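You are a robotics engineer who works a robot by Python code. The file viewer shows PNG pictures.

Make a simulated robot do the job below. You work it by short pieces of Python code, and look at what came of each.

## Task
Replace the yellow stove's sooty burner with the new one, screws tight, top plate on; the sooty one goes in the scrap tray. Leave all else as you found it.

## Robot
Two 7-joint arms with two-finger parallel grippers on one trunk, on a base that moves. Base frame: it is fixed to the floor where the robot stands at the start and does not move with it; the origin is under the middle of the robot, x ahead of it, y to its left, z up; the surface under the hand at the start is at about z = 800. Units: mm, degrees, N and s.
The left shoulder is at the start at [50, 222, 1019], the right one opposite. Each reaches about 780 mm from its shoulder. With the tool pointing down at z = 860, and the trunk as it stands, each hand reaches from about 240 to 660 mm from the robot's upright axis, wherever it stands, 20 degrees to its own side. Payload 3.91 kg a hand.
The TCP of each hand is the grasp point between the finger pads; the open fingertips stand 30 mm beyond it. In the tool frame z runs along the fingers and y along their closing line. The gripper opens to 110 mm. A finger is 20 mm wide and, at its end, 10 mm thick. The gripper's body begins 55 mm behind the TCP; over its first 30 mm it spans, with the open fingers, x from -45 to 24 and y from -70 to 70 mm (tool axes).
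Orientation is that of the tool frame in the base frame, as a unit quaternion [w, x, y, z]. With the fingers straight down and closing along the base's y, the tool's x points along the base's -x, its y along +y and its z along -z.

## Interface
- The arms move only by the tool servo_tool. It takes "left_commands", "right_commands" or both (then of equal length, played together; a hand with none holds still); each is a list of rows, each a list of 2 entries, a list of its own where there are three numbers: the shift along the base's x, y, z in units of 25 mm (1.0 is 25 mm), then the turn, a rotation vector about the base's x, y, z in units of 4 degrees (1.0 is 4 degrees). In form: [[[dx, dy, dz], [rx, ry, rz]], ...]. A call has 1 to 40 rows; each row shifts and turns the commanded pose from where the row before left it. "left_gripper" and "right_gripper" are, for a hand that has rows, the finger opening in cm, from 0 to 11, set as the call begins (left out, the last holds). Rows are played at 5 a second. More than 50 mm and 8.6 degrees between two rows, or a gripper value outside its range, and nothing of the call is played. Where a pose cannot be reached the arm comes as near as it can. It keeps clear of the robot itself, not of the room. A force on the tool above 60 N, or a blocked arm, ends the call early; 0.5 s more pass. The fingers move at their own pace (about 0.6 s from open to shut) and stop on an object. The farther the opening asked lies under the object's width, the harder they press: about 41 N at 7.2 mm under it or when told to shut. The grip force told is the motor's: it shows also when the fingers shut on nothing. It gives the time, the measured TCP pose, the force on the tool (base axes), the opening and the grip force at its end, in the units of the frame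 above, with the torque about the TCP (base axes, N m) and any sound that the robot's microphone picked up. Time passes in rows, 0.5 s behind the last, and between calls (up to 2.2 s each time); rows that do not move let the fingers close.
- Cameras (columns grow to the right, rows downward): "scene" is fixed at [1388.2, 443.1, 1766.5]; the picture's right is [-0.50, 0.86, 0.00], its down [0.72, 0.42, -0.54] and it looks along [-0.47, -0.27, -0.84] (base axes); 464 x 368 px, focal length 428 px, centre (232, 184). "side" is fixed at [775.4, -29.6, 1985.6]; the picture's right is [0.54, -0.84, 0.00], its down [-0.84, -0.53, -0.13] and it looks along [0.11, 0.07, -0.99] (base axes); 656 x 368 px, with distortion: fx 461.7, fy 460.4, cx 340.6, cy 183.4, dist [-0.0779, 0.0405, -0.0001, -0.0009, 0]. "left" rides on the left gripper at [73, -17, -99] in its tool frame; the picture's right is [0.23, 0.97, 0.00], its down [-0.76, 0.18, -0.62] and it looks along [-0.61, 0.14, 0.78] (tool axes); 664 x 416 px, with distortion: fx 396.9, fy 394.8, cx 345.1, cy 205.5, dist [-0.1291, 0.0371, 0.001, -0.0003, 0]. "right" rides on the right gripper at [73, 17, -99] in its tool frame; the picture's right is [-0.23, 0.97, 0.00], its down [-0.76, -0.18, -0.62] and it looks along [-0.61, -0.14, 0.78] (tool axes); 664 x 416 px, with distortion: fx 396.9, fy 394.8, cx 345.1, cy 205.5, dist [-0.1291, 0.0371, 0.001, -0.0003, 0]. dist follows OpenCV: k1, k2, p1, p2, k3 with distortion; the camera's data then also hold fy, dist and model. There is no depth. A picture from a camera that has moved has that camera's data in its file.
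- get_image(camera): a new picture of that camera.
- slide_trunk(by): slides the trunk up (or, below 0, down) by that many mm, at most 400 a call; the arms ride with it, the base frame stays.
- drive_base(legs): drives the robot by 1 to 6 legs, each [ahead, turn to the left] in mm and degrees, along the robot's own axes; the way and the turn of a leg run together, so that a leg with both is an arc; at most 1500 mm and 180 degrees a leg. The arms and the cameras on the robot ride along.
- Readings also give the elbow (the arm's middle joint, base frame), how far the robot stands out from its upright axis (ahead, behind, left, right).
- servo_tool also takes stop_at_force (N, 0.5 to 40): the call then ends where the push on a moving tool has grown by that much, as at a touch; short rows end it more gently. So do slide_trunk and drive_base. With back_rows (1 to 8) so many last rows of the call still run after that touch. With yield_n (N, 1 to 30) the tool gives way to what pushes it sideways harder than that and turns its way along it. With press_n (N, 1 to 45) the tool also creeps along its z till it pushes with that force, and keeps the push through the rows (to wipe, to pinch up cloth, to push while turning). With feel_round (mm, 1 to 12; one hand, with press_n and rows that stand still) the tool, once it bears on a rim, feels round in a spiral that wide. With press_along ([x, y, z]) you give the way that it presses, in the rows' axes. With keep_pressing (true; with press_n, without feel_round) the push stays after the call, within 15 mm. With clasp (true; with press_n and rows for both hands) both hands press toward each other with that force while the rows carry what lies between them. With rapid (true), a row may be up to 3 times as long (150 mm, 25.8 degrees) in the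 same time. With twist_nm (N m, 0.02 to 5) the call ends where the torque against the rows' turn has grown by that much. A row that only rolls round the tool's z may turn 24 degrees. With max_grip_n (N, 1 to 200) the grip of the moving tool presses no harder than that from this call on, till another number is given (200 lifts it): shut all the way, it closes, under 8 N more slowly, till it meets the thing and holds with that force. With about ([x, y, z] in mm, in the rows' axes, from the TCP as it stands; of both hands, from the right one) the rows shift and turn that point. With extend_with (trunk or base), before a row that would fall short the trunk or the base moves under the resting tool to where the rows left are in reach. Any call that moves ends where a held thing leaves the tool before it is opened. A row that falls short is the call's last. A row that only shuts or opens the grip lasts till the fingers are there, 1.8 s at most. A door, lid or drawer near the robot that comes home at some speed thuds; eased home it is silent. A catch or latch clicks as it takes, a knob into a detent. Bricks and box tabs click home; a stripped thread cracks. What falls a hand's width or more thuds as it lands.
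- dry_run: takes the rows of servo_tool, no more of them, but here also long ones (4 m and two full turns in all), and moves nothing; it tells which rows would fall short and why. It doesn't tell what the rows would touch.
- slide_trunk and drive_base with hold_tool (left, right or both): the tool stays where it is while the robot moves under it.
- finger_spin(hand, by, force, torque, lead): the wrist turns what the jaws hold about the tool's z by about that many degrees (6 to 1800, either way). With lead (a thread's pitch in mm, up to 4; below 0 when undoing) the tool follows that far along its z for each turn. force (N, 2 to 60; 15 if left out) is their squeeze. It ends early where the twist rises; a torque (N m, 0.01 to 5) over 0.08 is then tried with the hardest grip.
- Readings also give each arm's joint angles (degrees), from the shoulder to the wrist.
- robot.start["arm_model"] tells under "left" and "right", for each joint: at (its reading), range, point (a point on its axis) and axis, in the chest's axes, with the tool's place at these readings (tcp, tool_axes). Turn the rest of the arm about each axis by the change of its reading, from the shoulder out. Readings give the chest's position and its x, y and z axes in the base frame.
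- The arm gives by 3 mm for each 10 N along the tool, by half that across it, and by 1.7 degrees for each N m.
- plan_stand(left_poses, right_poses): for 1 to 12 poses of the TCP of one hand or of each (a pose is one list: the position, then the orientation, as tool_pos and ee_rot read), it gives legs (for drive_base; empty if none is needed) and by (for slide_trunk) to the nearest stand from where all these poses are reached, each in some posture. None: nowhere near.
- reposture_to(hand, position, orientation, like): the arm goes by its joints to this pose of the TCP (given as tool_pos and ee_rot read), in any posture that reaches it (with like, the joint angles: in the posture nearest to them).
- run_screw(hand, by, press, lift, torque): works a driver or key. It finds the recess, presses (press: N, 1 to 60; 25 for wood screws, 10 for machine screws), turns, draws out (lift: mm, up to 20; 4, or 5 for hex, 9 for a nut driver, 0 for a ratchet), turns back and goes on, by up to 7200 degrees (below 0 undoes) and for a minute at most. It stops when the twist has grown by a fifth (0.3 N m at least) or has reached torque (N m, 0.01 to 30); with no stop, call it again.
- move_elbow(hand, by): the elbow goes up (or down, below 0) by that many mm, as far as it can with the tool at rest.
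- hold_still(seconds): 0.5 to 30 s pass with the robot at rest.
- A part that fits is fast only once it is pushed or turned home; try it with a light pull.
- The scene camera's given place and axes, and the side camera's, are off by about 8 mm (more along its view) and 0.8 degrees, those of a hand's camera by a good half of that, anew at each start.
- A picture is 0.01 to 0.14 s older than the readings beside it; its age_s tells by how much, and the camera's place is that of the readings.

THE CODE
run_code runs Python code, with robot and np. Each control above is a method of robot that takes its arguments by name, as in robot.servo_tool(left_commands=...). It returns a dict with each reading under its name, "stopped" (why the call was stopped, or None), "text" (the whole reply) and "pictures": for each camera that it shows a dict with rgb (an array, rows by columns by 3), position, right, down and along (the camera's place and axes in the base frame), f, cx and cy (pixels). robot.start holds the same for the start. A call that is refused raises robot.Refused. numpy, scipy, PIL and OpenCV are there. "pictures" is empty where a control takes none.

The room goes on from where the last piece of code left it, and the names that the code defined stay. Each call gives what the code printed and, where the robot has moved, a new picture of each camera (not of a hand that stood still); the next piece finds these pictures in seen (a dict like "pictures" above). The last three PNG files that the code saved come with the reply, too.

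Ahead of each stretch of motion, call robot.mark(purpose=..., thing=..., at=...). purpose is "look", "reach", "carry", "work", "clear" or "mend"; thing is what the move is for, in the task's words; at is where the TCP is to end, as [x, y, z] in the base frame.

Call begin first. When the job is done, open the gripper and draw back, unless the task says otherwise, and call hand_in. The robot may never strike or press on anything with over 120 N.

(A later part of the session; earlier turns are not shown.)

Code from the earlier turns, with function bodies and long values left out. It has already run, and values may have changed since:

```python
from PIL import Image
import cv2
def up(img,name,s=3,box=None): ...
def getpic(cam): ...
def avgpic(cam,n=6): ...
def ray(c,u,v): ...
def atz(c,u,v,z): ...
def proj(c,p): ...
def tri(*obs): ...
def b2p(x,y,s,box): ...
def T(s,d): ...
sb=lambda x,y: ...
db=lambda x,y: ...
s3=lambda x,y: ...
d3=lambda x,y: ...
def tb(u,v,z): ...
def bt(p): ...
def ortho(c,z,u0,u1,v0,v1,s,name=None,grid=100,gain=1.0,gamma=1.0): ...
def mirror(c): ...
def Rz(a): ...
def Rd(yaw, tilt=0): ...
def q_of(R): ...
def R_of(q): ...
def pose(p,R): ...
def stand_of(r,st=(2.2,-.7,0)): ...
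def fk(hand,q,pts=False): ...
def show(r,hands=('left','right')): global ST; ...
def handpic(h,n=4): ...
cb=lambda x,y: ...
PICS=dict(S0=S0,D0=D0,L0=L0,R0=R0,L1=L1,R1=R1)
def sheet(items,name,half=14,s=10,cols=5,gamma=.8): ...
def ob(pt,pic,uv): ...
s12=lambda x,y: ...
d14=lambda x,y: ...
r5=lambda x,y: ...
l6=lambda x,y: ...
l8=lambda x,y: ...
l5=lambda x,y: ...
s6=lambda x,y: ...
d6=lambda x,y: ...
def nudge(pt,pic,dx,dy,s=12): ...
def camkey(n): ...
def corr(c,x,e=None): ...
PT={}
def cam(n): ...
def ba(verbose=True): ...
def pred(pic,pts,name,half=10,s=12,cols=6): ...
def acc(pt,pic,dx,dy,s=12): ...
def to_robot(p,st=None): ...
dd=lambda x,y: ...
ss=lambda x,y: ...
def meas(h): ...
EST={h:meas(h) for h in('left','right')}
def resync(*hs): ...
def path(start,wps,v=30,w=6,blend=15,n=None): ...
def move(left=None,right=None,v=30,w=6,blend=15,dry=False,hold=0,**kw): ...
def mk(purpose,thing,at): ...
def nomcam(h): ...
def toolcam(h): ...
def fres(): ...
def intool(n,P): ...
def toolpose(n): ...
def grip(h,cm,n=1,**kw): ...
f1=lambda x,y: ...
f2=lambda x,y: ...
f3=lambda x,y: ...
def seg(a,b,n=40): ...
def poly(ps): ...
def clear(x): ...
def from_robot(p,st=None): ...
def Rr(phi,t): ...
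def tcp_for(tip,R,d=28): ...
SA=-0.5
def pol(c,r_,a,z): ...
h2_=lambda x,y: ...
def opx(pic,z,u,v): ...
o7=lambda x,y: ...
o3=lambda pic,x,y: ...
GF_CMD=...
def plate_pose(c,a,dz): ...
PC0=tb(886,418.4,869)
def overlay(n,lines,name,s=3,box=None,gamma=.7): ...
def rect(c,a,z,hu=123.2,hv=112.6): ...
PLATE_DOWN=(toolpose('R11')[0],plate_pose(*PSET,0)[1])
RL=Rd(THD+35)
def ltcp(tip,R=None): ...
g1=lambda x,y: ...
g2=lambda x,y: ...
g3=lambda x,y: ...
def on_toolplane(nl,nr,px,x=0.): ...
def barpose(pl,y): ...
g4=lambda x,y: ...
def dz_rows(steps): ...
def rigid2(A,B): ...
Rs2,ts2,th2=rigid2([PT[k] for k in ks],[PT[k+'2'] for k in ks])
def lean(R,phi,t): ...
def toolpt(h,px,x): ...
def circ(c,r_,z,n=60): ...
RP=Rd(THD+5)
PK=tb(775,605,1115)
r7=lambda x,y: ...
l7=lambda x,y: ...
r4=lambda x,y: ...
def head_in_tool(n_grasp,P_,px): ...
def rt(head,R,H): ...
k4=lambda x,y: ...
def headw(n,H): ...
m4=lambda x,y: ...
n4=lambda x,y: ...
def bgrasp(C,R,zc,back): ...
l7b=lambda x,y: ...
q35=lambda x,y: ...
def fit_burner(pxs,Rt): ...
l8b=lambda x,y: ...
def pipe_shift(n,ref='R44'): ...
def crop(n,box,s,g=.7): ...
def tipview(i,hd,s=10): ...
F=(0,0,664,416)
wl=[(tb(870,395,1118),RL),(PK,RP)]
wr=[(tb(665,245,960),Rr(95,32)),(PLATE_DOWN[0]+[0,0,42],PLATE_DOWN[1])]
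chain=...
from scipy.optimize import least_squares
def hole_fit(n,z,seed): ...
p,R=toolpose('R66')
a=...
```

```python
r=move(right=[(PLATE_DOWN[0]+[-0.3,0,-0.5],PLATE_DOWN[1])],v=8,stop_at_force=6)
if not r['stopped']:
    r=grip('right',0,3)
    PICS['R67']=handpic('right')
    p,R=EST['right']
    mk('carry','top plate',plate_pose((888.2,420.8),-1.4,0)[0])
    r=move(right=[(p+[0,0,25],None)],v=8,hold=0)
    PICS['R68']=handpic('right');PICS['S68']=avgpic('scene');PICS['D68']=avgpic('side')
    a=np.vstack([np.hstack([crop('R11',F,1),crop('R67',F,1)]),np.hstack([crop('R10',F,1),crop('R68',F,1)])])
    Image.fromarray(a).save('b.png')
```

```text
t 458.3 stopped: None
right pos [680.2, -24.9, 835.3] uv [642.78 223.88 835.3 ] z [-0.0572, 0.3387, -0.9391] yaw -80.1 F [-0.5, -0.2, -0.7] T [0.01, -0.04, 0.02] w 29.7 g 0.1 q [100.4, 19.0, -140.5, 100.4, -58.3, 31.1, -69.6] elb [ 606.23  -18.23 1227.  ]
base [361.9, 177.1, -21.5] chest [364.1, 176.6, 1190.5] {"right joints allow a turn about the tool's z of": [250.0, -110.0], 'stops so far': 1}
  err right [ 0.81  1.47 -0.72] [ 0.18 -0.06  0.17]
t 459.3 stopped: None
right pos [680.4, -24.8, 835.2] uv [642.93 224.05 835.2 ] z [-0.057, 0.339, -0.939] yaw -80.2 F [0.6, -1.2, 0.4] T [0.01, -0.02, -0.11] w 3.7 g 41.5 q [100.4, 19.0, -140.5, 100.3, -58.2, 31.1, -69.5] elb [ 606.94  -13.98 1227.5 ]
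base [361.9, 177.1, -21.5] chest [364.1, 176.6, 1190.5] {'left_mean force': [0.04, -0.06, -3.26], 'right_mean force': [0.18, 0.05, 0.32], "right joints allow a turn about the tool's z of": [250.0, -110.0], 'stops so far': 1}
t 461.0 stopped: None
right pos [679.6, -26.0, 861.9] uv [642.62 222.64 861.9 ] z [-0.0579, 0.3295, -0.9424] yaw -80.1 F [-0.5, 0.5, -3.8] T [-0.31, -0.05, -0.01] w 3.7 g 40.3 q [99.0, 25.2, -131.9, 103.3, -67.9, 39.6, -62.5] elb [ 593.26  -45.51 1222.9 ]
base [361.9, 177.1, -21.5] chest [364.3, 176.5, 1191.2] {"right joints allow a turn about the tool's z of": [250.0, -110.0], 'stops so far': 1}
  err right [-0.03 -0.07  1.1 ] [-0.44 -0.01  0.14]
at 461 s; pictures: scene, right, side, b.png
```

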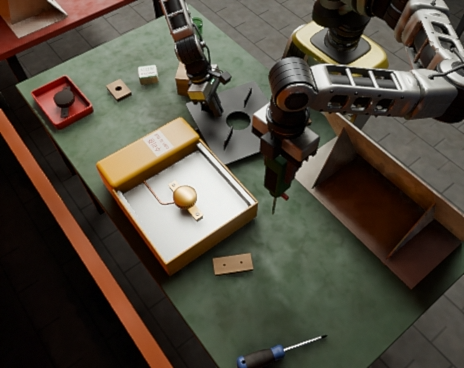

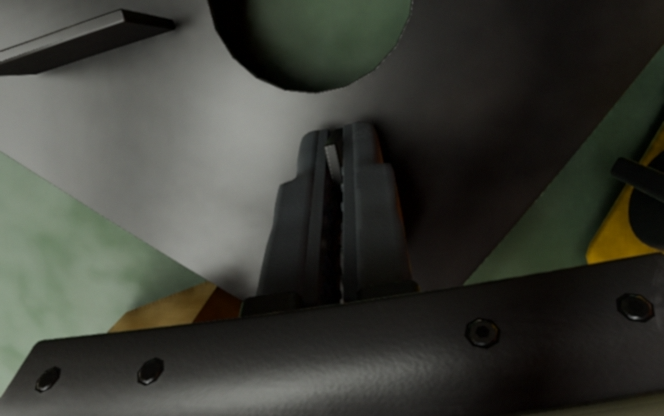

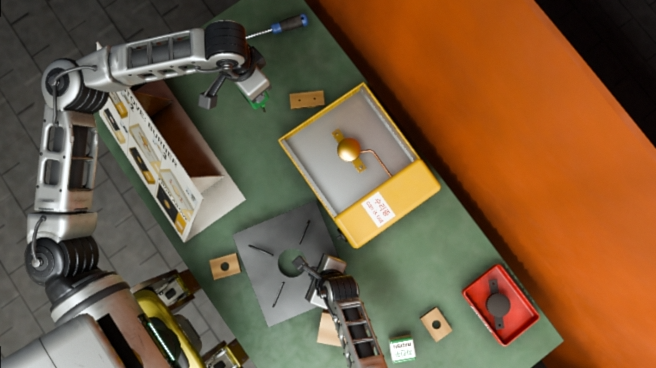

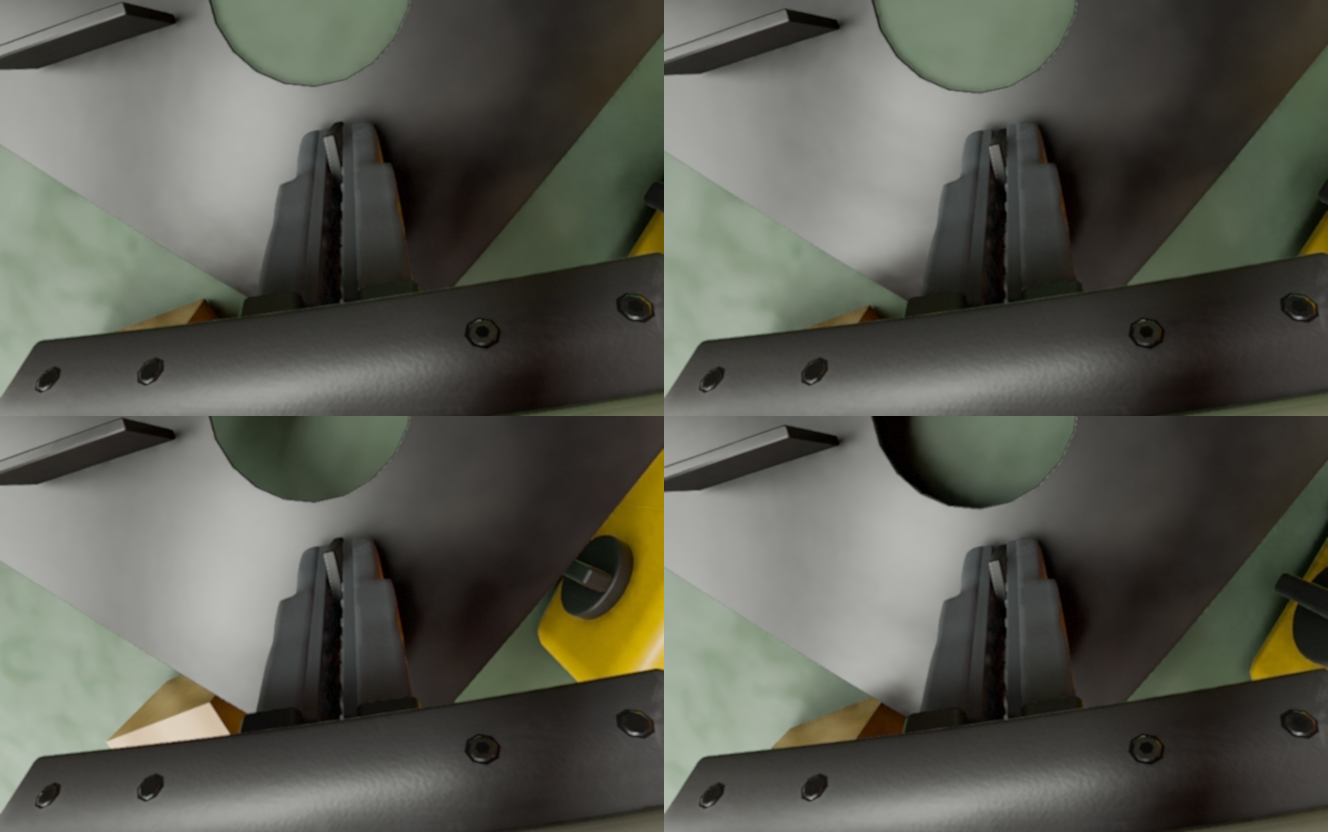

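```python
h67,_=hole_fit('R67',800.5,(310,40));h11,_=hole_fit('R11',800.5,(310,40));print(h67,h11)
def inhand(n,h,z): p,R=toolpose(n);return R.T@(tb(h[0],h[1],z)-p)
H67=inhand('R67',h67,800.5);H11=inhand('R11',h11,800.5);print(H67,H11,GF_CMD[1].T@(PC0-GF_CMD[0]))
print([k for k in PICS if k[0]=='D'],[k for k in PICS if k[0]=='S'])
def shift(a,b,box):
    A=PICS[a]['rgb'][box[1]:box[3],box[0]:box[2]].astype(np.float32);B=PICS[b]['rgb'][box[1]:box[3],box[0]:box[2]].astype(np.float32)
    f=lambda X:((X[...,0]+X[...,1]-2*X[...,2])/(X.sum(2)+20)+ (X[...,1]/(X.sum(2)+20))).astype(np.float32)
    W=np.eye(2,3,dtype=np.float32);cc,W=cv2.findTransformECC(f(A),f(B),W,cv2.MOTION_TRANSLATION);return round(cc,3),W[:,2]
for box in [(345,72,380,100),(420,170,450,205),(268,125,295,155)]:
    print([ (k,shift(k,'D66',box)) for k in ('D6','D52') if k in PICS])
print(PT['svNL2'],bt(PT['svNL2']),bt(PT['svFL2']),bt(PT['svNL']),bt(PT['svFL']))
print(Rs2,ts2,Rs2@np.array([886,418.4])+ts2)
```

```text
[607.89 282.47  36.  ] [606.89 282.16  35.97]
[51.52  0.08 55.5 ] [53.15 -0.06 57.83] [53.89 -0.38 57.95]
['D0', 'D2', 'D6', 'D10', 'D11', 'D14', 'D16', 'D25', 'D26', 'D46', 'D52', 'D55', 'D66', 'D68'] ['S0', 'S2', 'S5', 'S6', 'S9', 'S10', 'S11', 'S12', 'S14', 'S16', 'S25', 'S26', 'S30', 'S31', 'S33', 'S35', 'S38', 'S41', 'S45', 'S46', 'S49', 'S50', 'S52', 'S55', 'S66', 'S68']
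[('D6', (0.943, array([ 1.32, -0.58], dtype=float32))), ('D52', (0.995, array([0.03, 0.05], dtype=float32)))]
[('D6', (0.959, array([-0.32,  0.24], dtype=float32))), ('D52', (0.996, array([-0.04,  0.1 ], dtype=float32)))]
[('D6', (0.92, array([ 0.45, -1.32], dtype=float32))), ('D52', (0.997, array([-0.02,  0.  ], dtype=float32)))]
[907.73 229.77 876.68] [762.26 543.81 876.68] [1020.96  536.78  877.61] [758.42 539.2  876.45] [1016.67  536.76  877.1 ]
Traceback (most recent call last):
  File "code96", line 12, in <module>
    print(Rs2,ts2,Rs2@np.array([886,418.4])+ts2)
                  ~~~^~~~~~~~~~~~~~~~~~~~~~
ValueError: matmul: Input operand 1 has a mismatch in its core dimension 0, with gufunc signature (n?,k),(k,m?)->(n?,m?) (size 2 is different from 3)
at 461 s; pictures: none, as the robot has not moved
```

```python
PCT=Rs2@PC0+ts2;print(bt(PCT))
HP=GF_CMD[1].T@(PC0-GF_CMD[0])+(H67-H11)
def plate_pose2(c,a,dz,up=0.0):
    R=Rz(a-SA)@GF_CMD[1]
    R=lean(R,44.5+a,up)
    return (tb(c[0],c[1],869+dz)-R@HP,R)
p,R=EST['right']
ct=bt(PCT)[:2]
wp=[(np.array([p[0],p[1],946]),R),plate_pose2((690,312),52,55),plate_pose2((800,365),18,58),plate_pose2((875,416),0,55,.4),plate_pose2(ct,-1.5,36,.5)]
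print([bt(w[0]) for w in wp])
r=move(right=wp,v=18,w=4,blend=10,dry=True)
if 'every row is in reach' in r['text']:
    r=move(right=wp,v=18,w=4,blend=10)
    PICS['R69']=handpic('right',8);PICS['L69']=handpic('left',8);PICS['S69']=avgpic('scene');PICS['D69']=avgpic('side')
```

```text
[888.05 420.82 869.  ]
[array([642.63, 222.7 , 946.  ]), array([698.52, 244.46, 958.49]), array([769.29, 304.24, 961.49]), array([826.85, 367.54, 958.01]), array([838.6 , 373.6 , 938.89])]
dry 28 every row is in reach
t 467.0 stopped: None
right pos [917.5, 43.4, 938.0] uv [839.06 373.72 938.  ] z [0.323, 0.133, -0.937] yaw -158.0 F [0.1, -0.1, -3.5] T [-0.09, 0.25, -0.02] w 3.7 g 40.5 q [98.8, -7.4, -125.1, 55.1, -64.4, 46.6, 11.9] elb [ 613.92  126.12 1219.2 ]
base [361.9, 177.1, -21.5] chest [364.4, 176.1, 1187.0] {"right joints allow a turn about the tool's z of": [170.0, -180.0], 'stops so far': 1}
  err right [ 0.47 -0.05 -0.89] [ 0.14  0.03 -0.15]
at 467 s; pictures: scene, right, side
```

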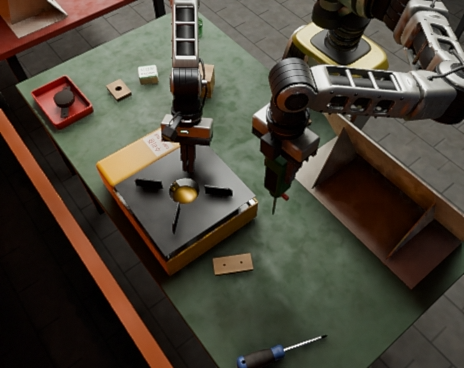

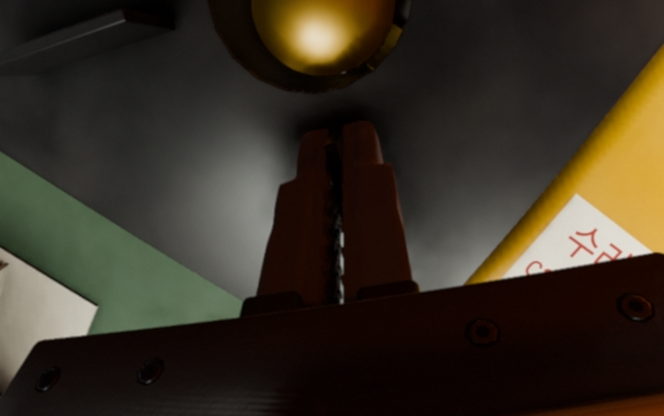

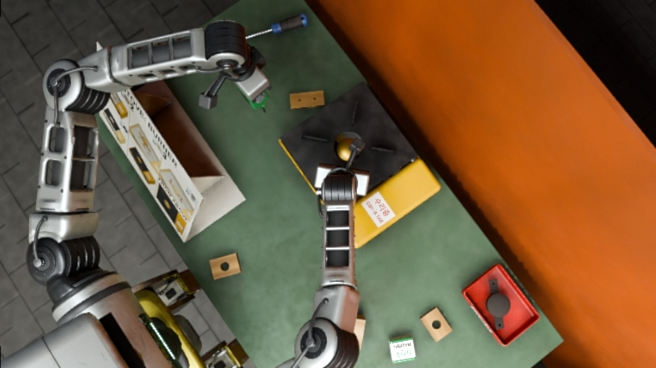

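```python
def prect(c,a,z,L=246,W=225,n=30):
    cs=np.array([[1,1],[1,-1],[-1,-1],[-1,1],[1,1]])*[L/2,W/2]
    P=np.vstack([np.linspace(cs[i],cs[i+1],n) for i in range(4)])@Rz(a)[:2,:2].T+np.array(c)
    return np.array([tb(u,v,z) for u,v in P])
def pcirc(c,z,r): return np.array([tb(c[0]+r*np.cos(t),c[1]+r*np.sin(t),z) for t in np.linspace(0,2*np.pi,60)])
p,R=toolpose('R69');pc=bt(p+R@HP);print(pc)
z=pc[2]
overlay('L69',[(prect(ct,-1.5,z),(0,255,255)),(pcirc(ct,z,36.3),(0,255,255))],'a.png',4,(0,0,330,250),.55)
overlay('L66',[(prect(ct,-1.5,876.5,249,228),(0,255,255)),(pcirc(ct,879,28.5),(0,255,255))],'b.png',4,(0,0,330,250),.55)
overlay('R69',[(prect(ct,-1.5,z),(0,255,255)),(pcirc(ct,z,36.3),(0,255,255)),(pcirc(ct,879,28.5),(255,0,255))],'c.png',2,(0,0,664,330),.55);
```

```text
[888.61 422.21 903.63]
at 467 s; pictures: a.png, b.png, c.png
```

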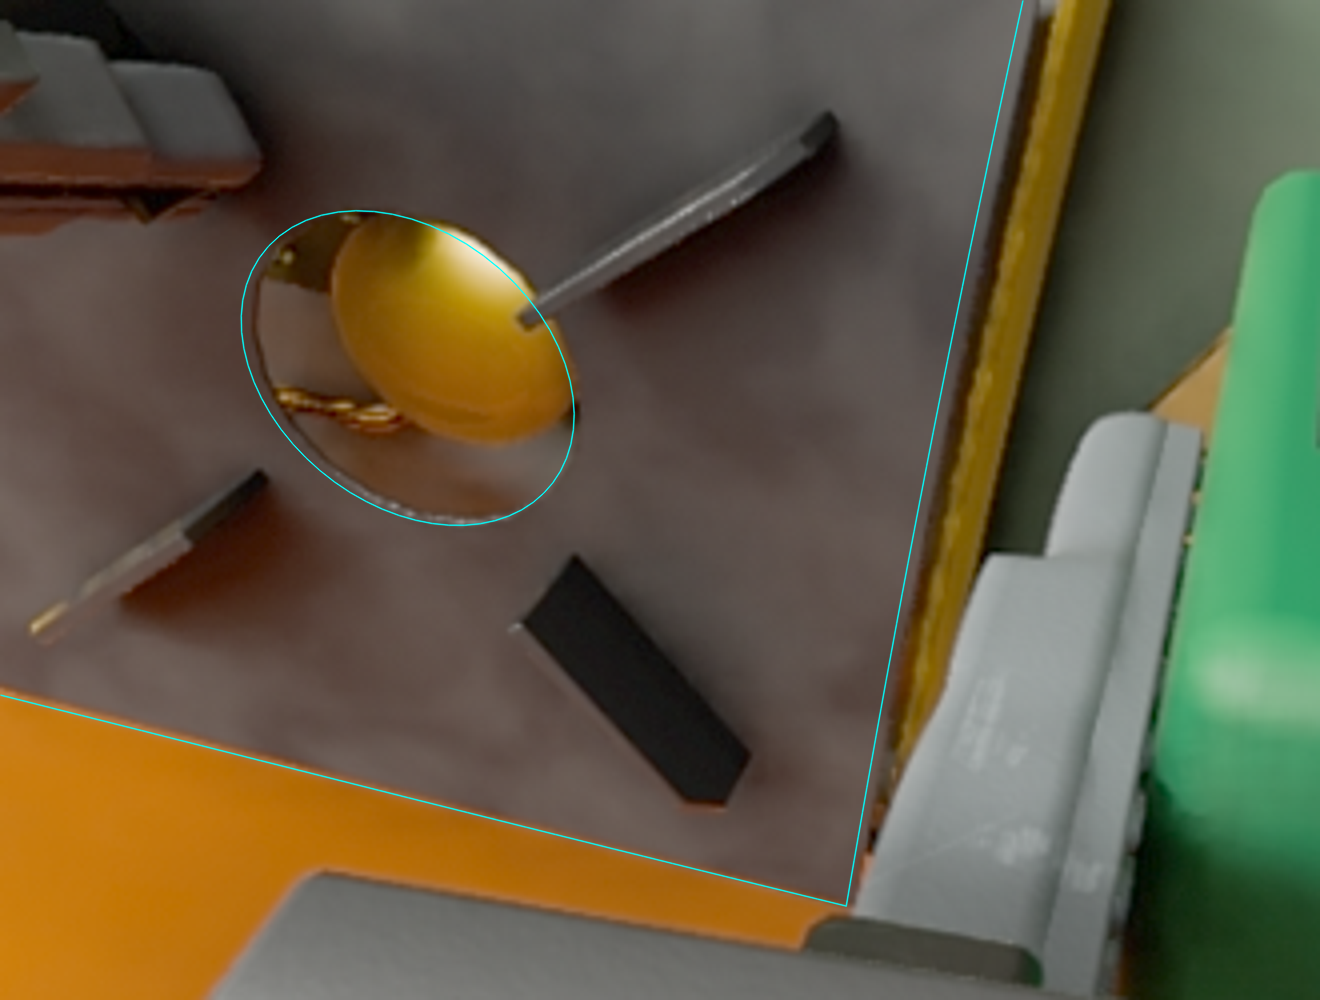

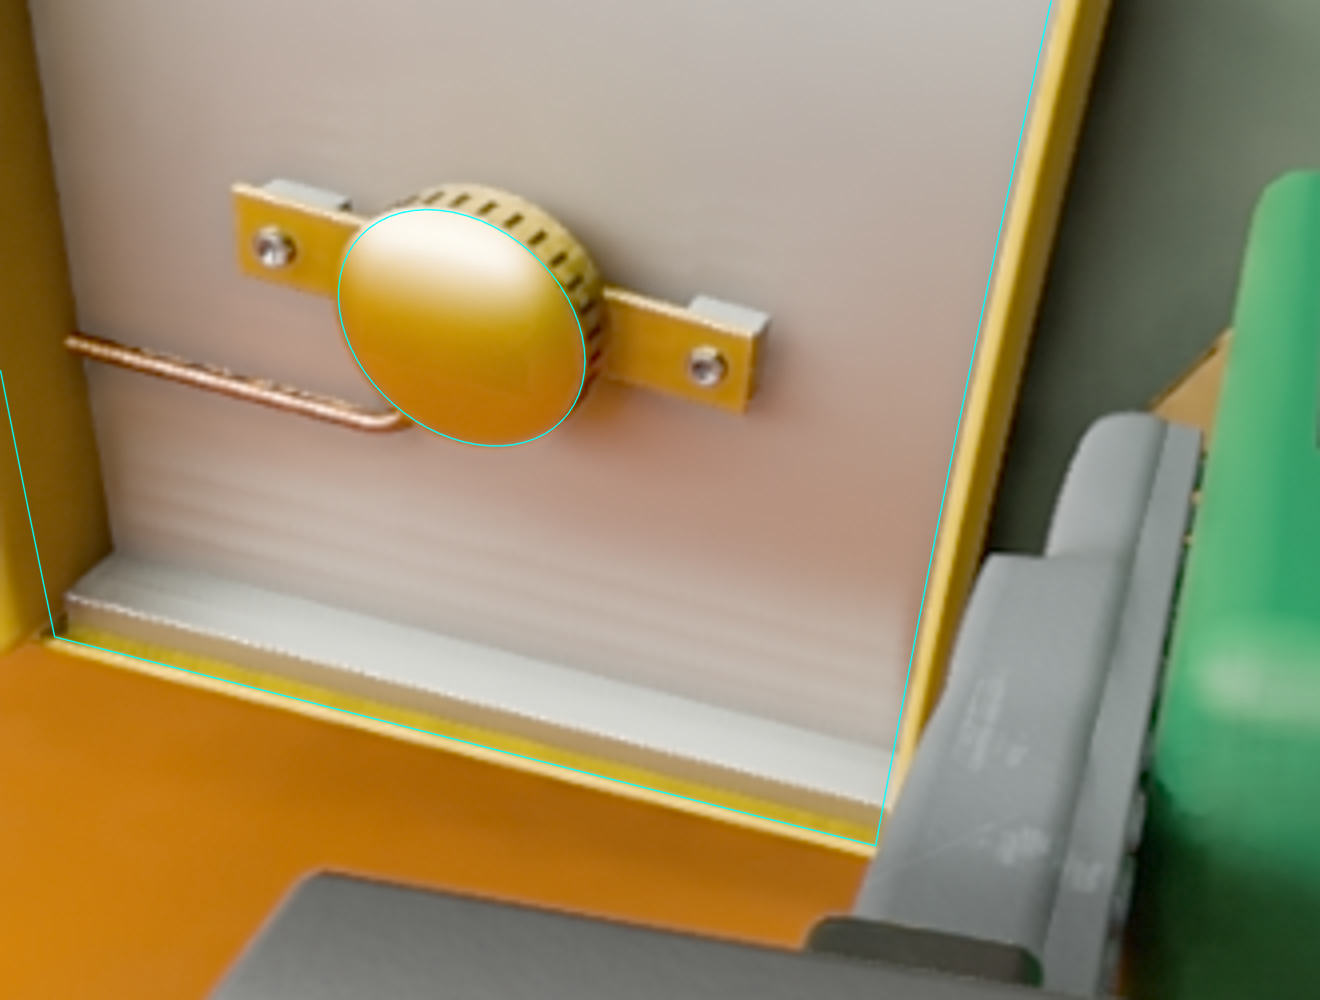

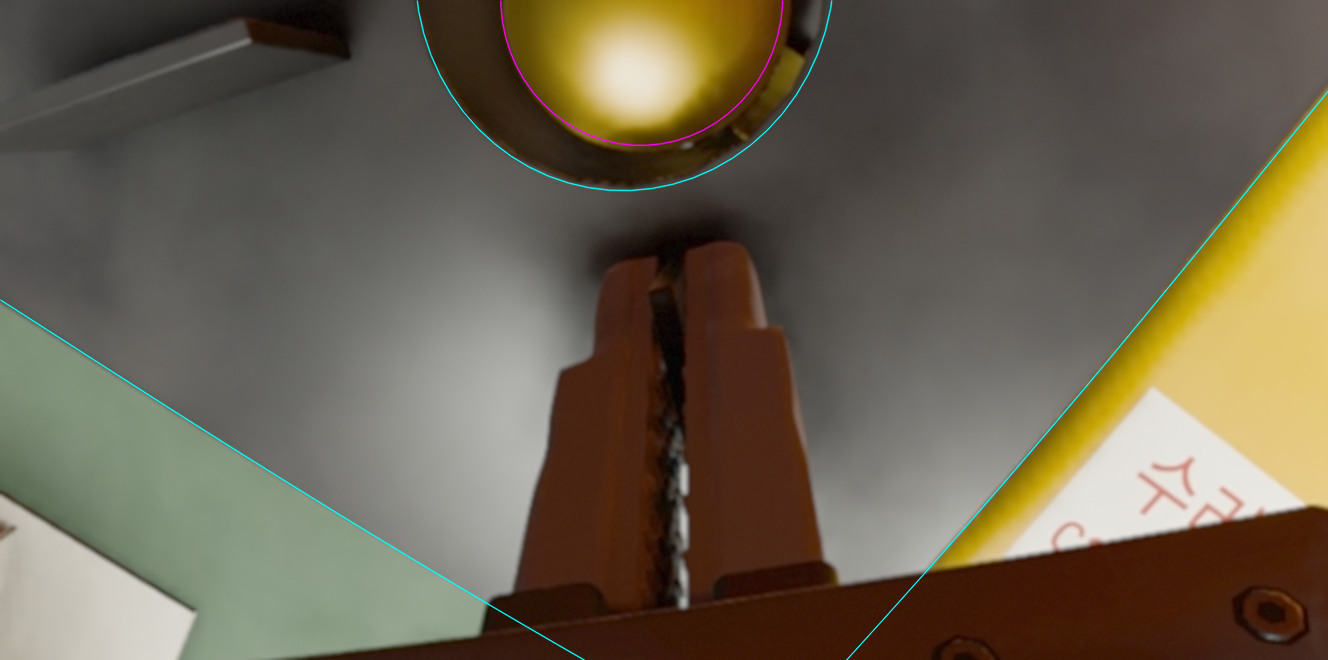

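```python
p,R=EST['right']
r=move(right=[(p+tb(0,-0.8,-21),None)],v=5,stop_at_force=4)
PICS['R70']=handpic('right',8);PICS['L70']=handpic('left',8);PICS['S70']=avgpic('scene');PICS['D70']=avgpic('side')
p,R=toolpose('R70');pc=bt(p+R@HP);print(pc);z=pc[2]
overlay('L70',[(prect(ct,-1.5,z),(0,255,255)),(pcirc(ct,z,36.3),(0,255,255)),(pcirc(ct,879,28.5),(255,0,255))],'a.png',4,(0,0,330,250),.55)
overlay('L70',[],'b.png',4,(0,0,330,250),.55)
overlay('R70',[(prect(ct,-1.5,z),(0,255,255)),(pcirc(ct,z,36.3),(0,255,255)),(pcirc(ct,879,28.5),(255,0,255))],'c.png',2,(0,0,664,330),.55);
```

```text
t 468.7 stopped: None
right pos [918.0, 42.4, 915.2] uv [839.89 372.97 915.2 ] z [0.3226, 0.135, -0.9369] yaw -157.9 F [0.8, -0.2, -3.9] T [-0.1, 0.29, -0.03] w 3.7 g 41.1 q [96.2, -7.7, -126.1, 53.9, -65.4, 44.9, 11.6] elb [ 615.95  124.77 1205.7 ]
base [361.9, 177.1, -21.5] chest [364.4, 176.0, 1187.2] {"right joints allow a turn about the tool's z of": [170.0, -180.0], 'stops so far': 1}
  err right [ 1.12 -0.29 -2.43] [ 0.21  0.04 -0.08]
[889.34 419.96 882.6 ]
at 469 s; pictures: scene, right, side, a.png, b.png, c.png
```

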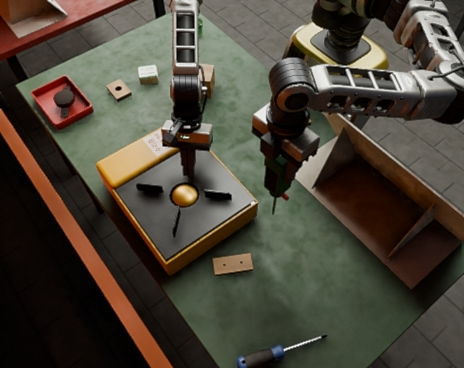

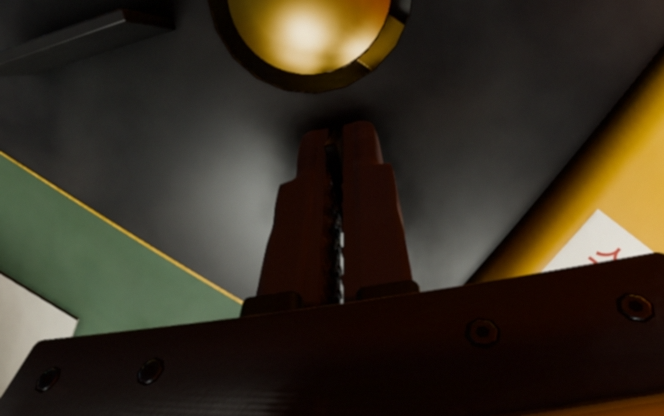

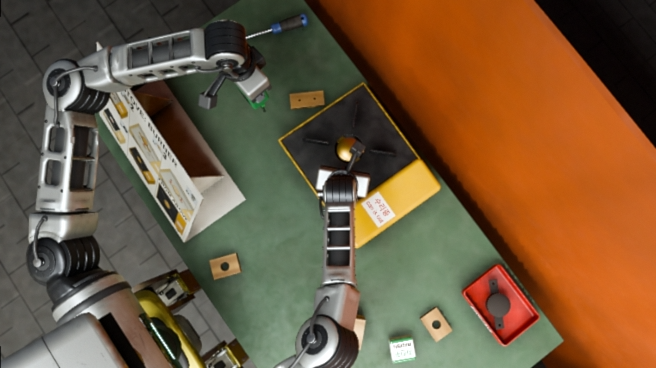

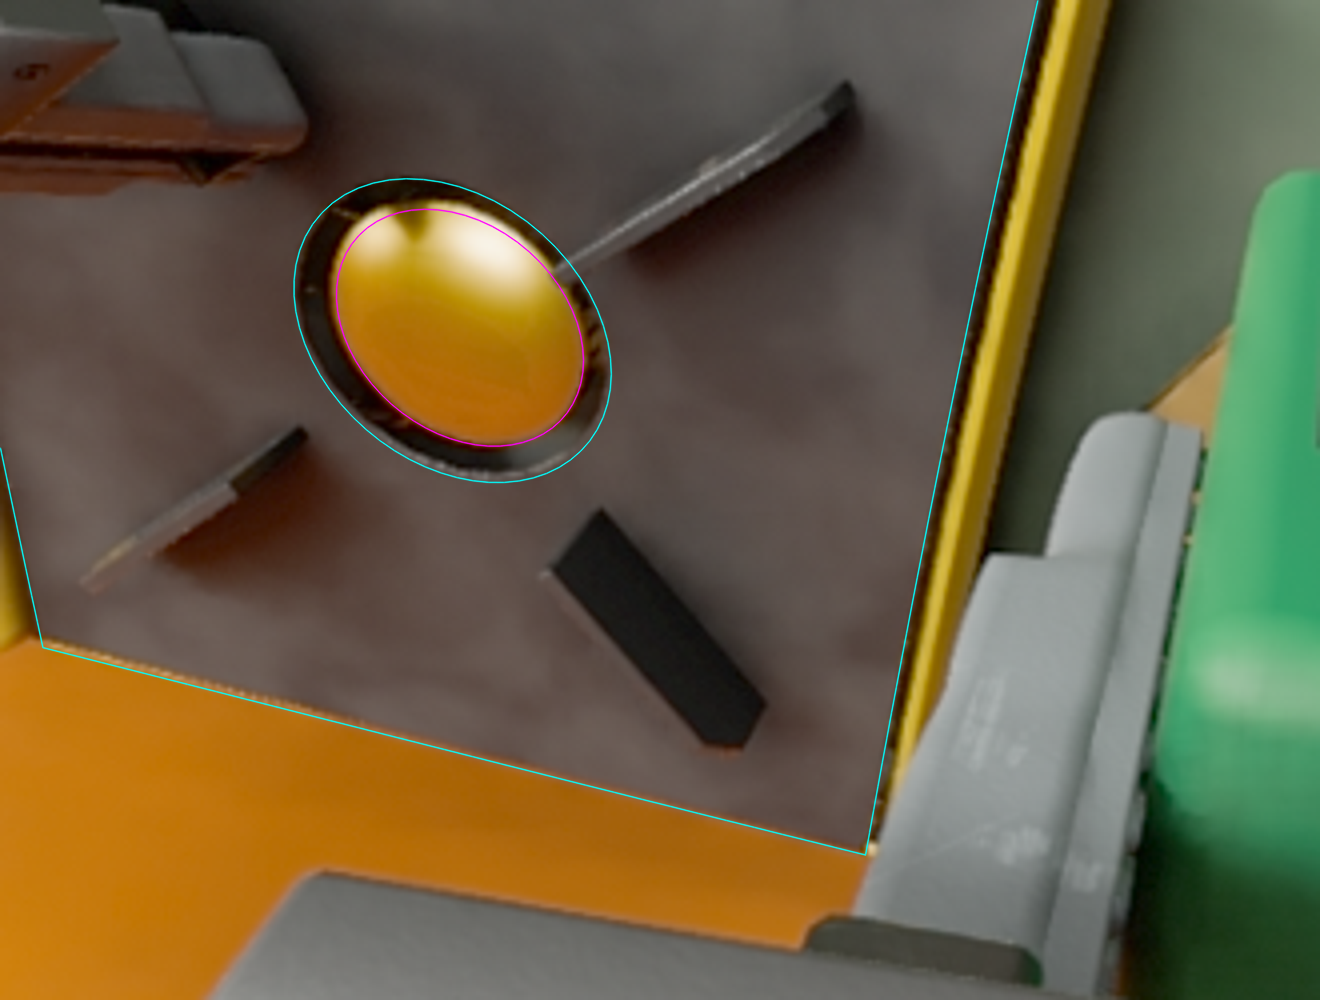

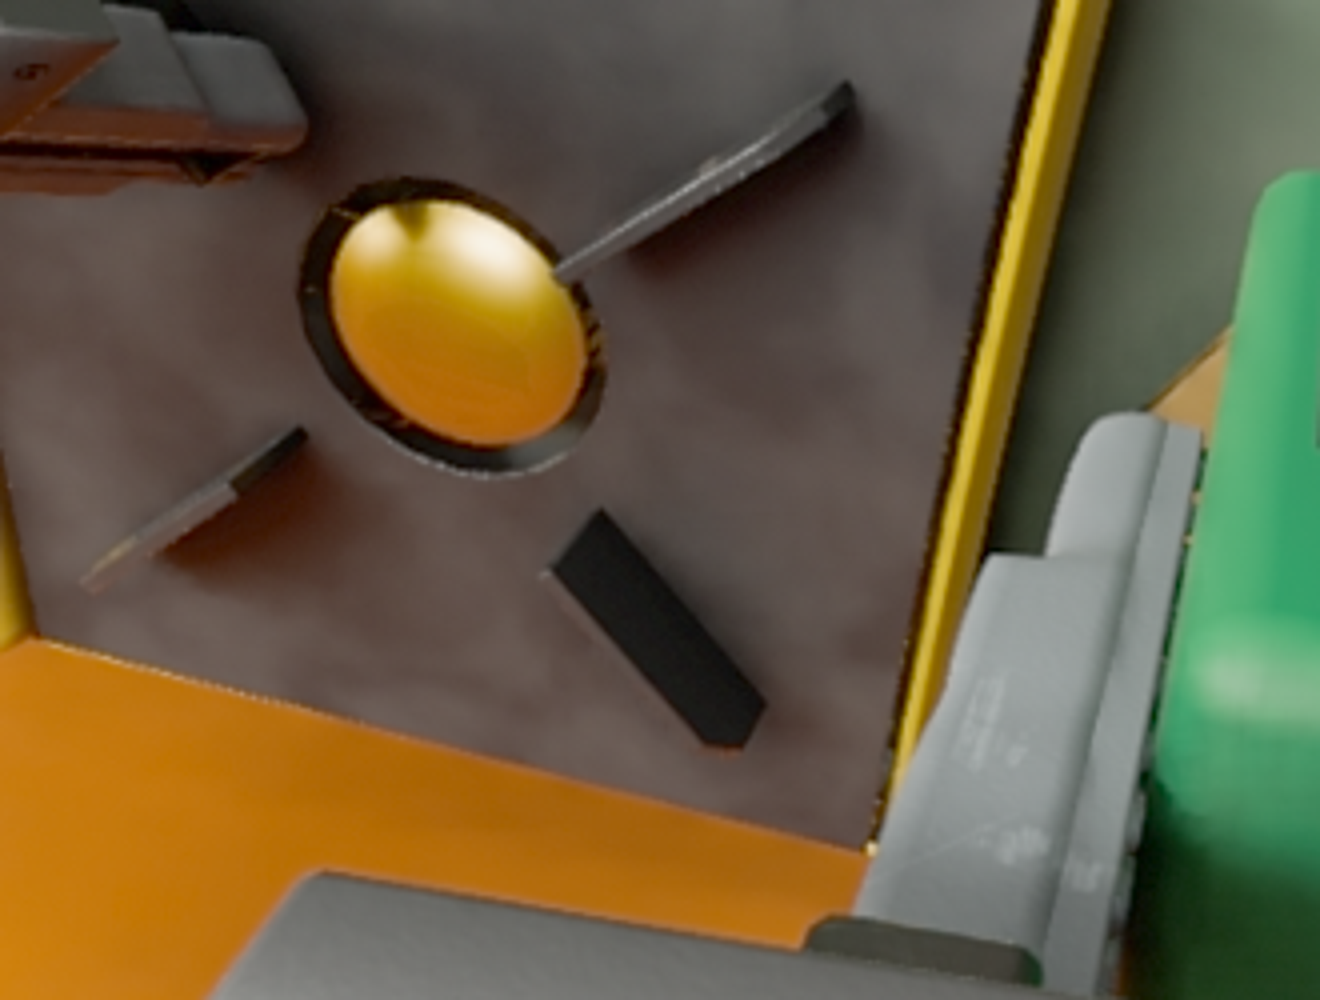

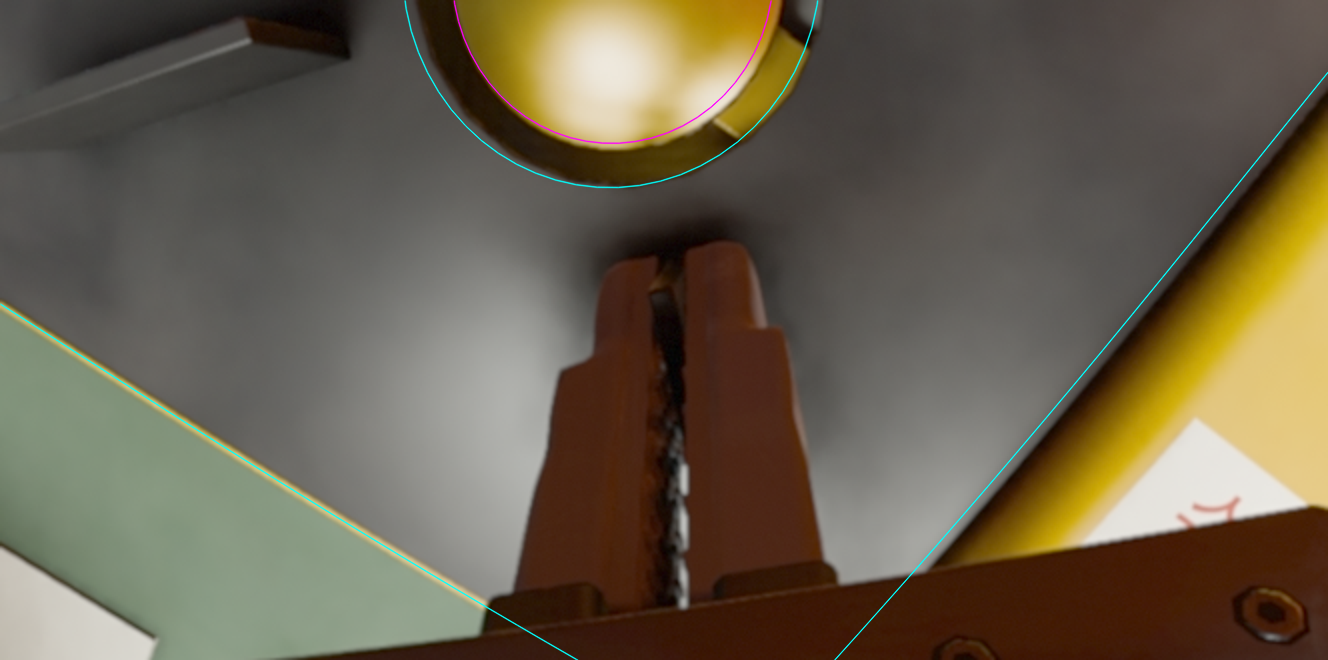

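```python
p,R=EST['right']
r=move(right=[(p+tb(-0.2,0,-15),lean(R,43,-0.3))],v=2.5,stop_at_force=4.5)
PICS['R71']=handpic('right',8);PICS['L71']=handpic('left',8);PICS['S71']=avgpic('scene');PICS['D71']=avgpic('side')
p,R=toolpose('R71');pc=bt(p+R@HP);print(pc);z=pc[2]
overlay('L71',[(prect(ct,-1.5,869),(0,255,255)),(pcirc(ct,869,36.3),(0,255,255))],'a.png',4,(0,0,330,250),.55)
Image.fromarray(np.vstack([crop('R8',(0,0,664,330),2,.55),crop('R71',(0,0,664,330),2,.55)])).save('c.png')
```

```text
t 471.0 stopped: stopped in row 9 (right hand): the force on the tool changed by as much as was asked; the commanded pose now lies on the row's line, as far along as the tool got
right pos [917.4, 40.8, 904.7] uv [839.91 371.26 904.7 ] z [0.3194, 0.131, -0.9385] yaw -157.7 F [-1.4, -0.7, -2.4] T [-0.23, 0.0, -0.03] w 3.7 g 41.2 q [92.5, -7.4, -122.7, 52.1, -70.9, 46.4, 12.1] elb [ 613.64  126.01 1190.5 ]
base [361.9, 177.1, -21.5] chest [363.1, 176.5, 1189.7] {"right joints allow a turn about the tool's z of": [170.0, -180.0], 'stops so far': 1, 'stopped in row 9 (right hand)': "the force on the tool changed by as much as was asked; the commanded pose now lies on the row's line, as far along as the tool got"}
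  err right [ 0.37 -1.88  2.8 ] [-0.05 -0.08  0.13]
[888.09 419.59 870.69]
at 471 s; pictures: scene, right, side, a.png, c.png
```

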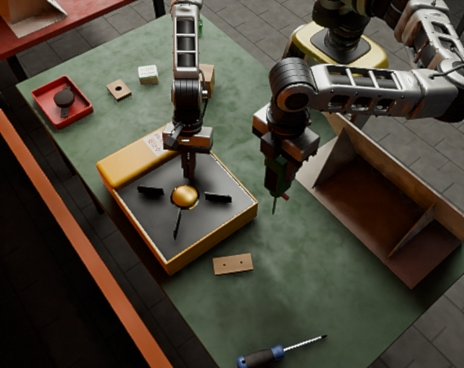

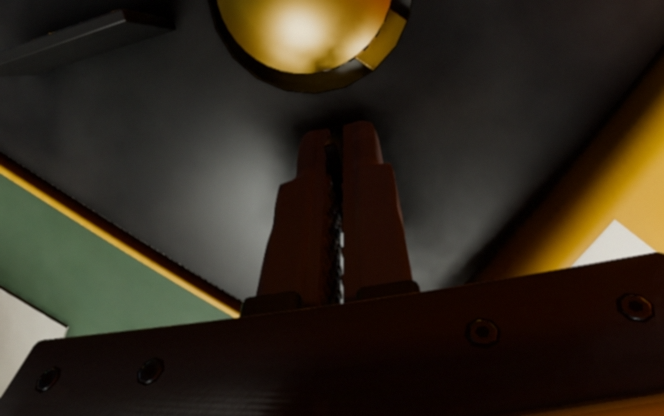

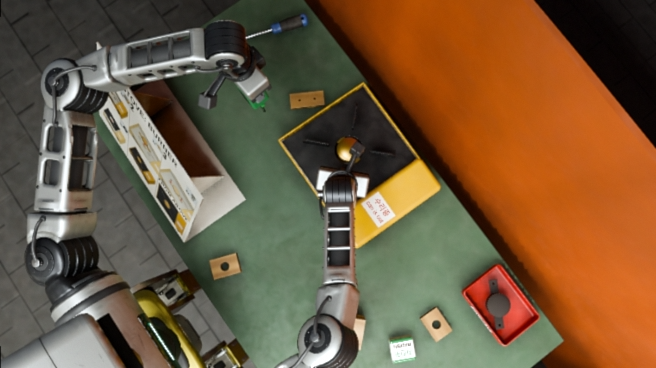

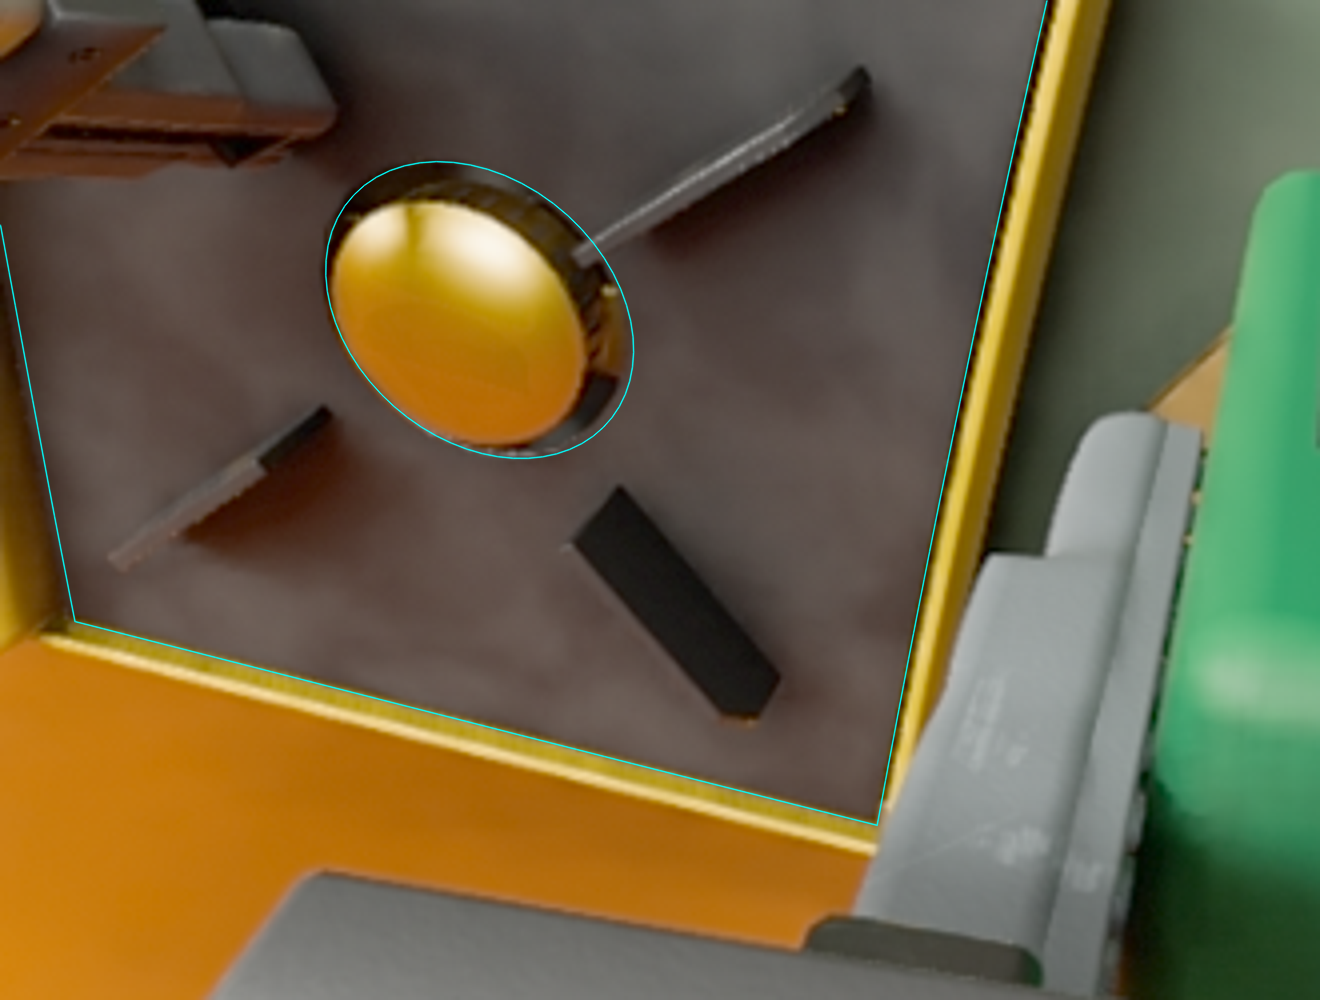

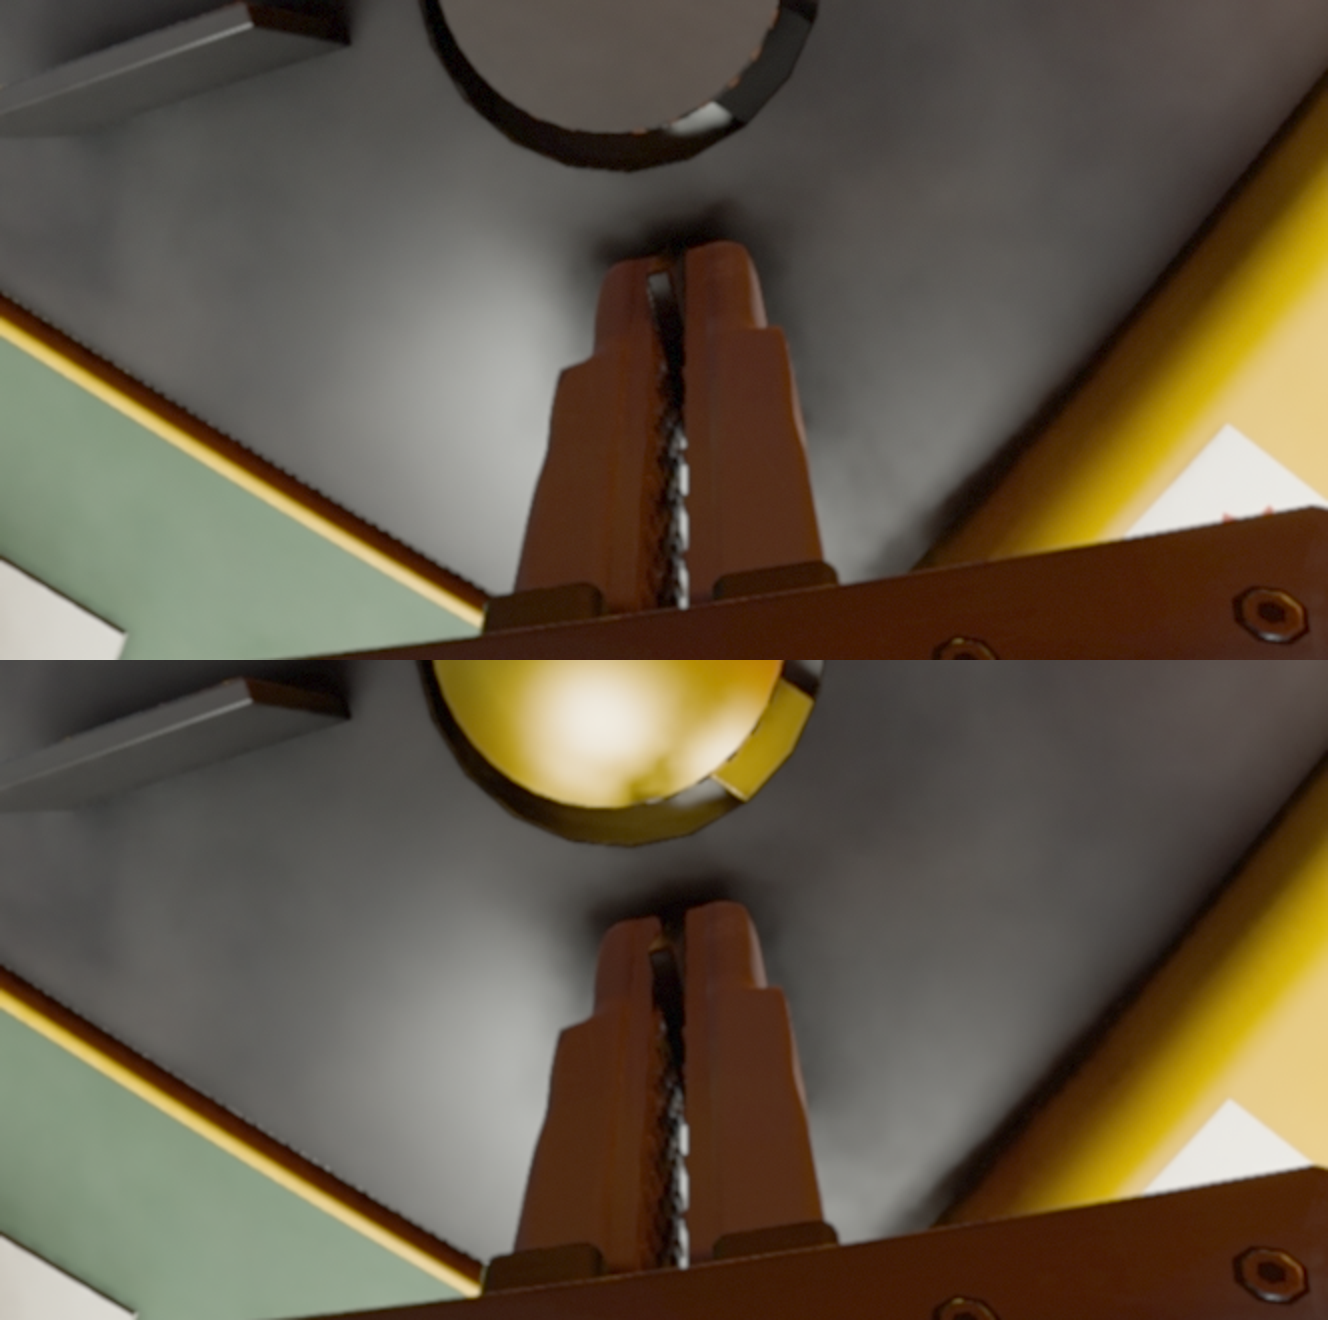

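```python
p,R=EST['right']
r=move(right=[(p+[0,0,-1.2],None)],v=2.5)
p,R=EST['right']
mk('clear','top plate',p+[0,0,46])
r=grip('right',3.0,2)
r=move(right=[(p+[0,0,46],None)],v=14)
PICS['R72']=handpic('right',8);PICS['L72']=handpic('left',8);PICS['S72']=avgpic('scene');PICS['D72']=avgpic('side')
overlay('L72',[(prect(ct,-1.5,869),(0,255,255)),(pcirc(ct,869,36.3),(0,255,255))],'a.png',4,(0,0,330,250),.55)
Image.fromarray(np.vstack([crop('R7',(0,0,664,330),2,.55),crop('R72',(0,0,664,330),2,.55)])).save('c.png')
```

```text
t 471.3 stopped: None
right pos [917.4, 40.7, 904.7] uv [839.95 371.17 904.7 ] z [0.3194, 0.131, -0.9385] yaw -157.7 F [0.0, -0.1, -2.1] T [0.01, -0.08, 0.08] w 3.7 g 41.1 q [92.5, -7.4, -122.7, 52.1, -70.9, 46.3, 12.2] elb [ 617.29  122.18 1189.4 ]
base [361.9, 177.1, -21.5] chest [363.1, 176.5, 1189.7] {"right joints allow a turn about the tool's z of": [170.0, -180.0], 'stops so far': 1}
  err right [ 0.  -0.1  1.2] [0. 0. 0.]
t 472.1 stopped: None
right pos [918.3, 43.2, 903.3] uv [839.88 373.82 903.3 ] z [0.3194, 0.131, -0.9385] yaw -157.7 F [1.0, 0.0, -0.7] T [0.0, -0.01, 0.01] w 30.1 g 0.1 q [92.2, -7.6, -122.6, 51.6, -70.8, 46.4, 11.9] elb [ 616.95  128.27 1191.5 ]
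base [361.9, 177.1, -21.5] chest [363.0, 176.5, 1189.7] {'left_mean force': [0.26, 0.29, -3.19], 'right_mean force': [-0.12, 0.05, -0.59], "right joints allow a turn about the tool's z of": [170.0, -180.0], 'stops so far': 1}
t 473.6 stopped: None
right pos [918.2, 42.0, 950.5] uv [840.22 372.67 950.5 ] z [0.3194, 0.131, -0.9385] yaw -157.7 F [0.1, -0.2, -0.9] T [-0.02, -0.01, -0.03] w 30.1 g 0.1 q [97.6, -6.0, -120.2, 55.0, -69.4, 50.1, 12.6] elb [ 615.08  116.27 1219.4 ]
base [361.9, 177.1, -21.5] chest [362.9, 176.4, 1189.7] {"right joints allow a turn about the tool's z of": [170.0, -180.0], 'stops so far': 1}
  err right [0.8  1.23 0.64] [0. 0. 0.]
at 474 s; pictures: scene, right, side, a.png, c.png
```

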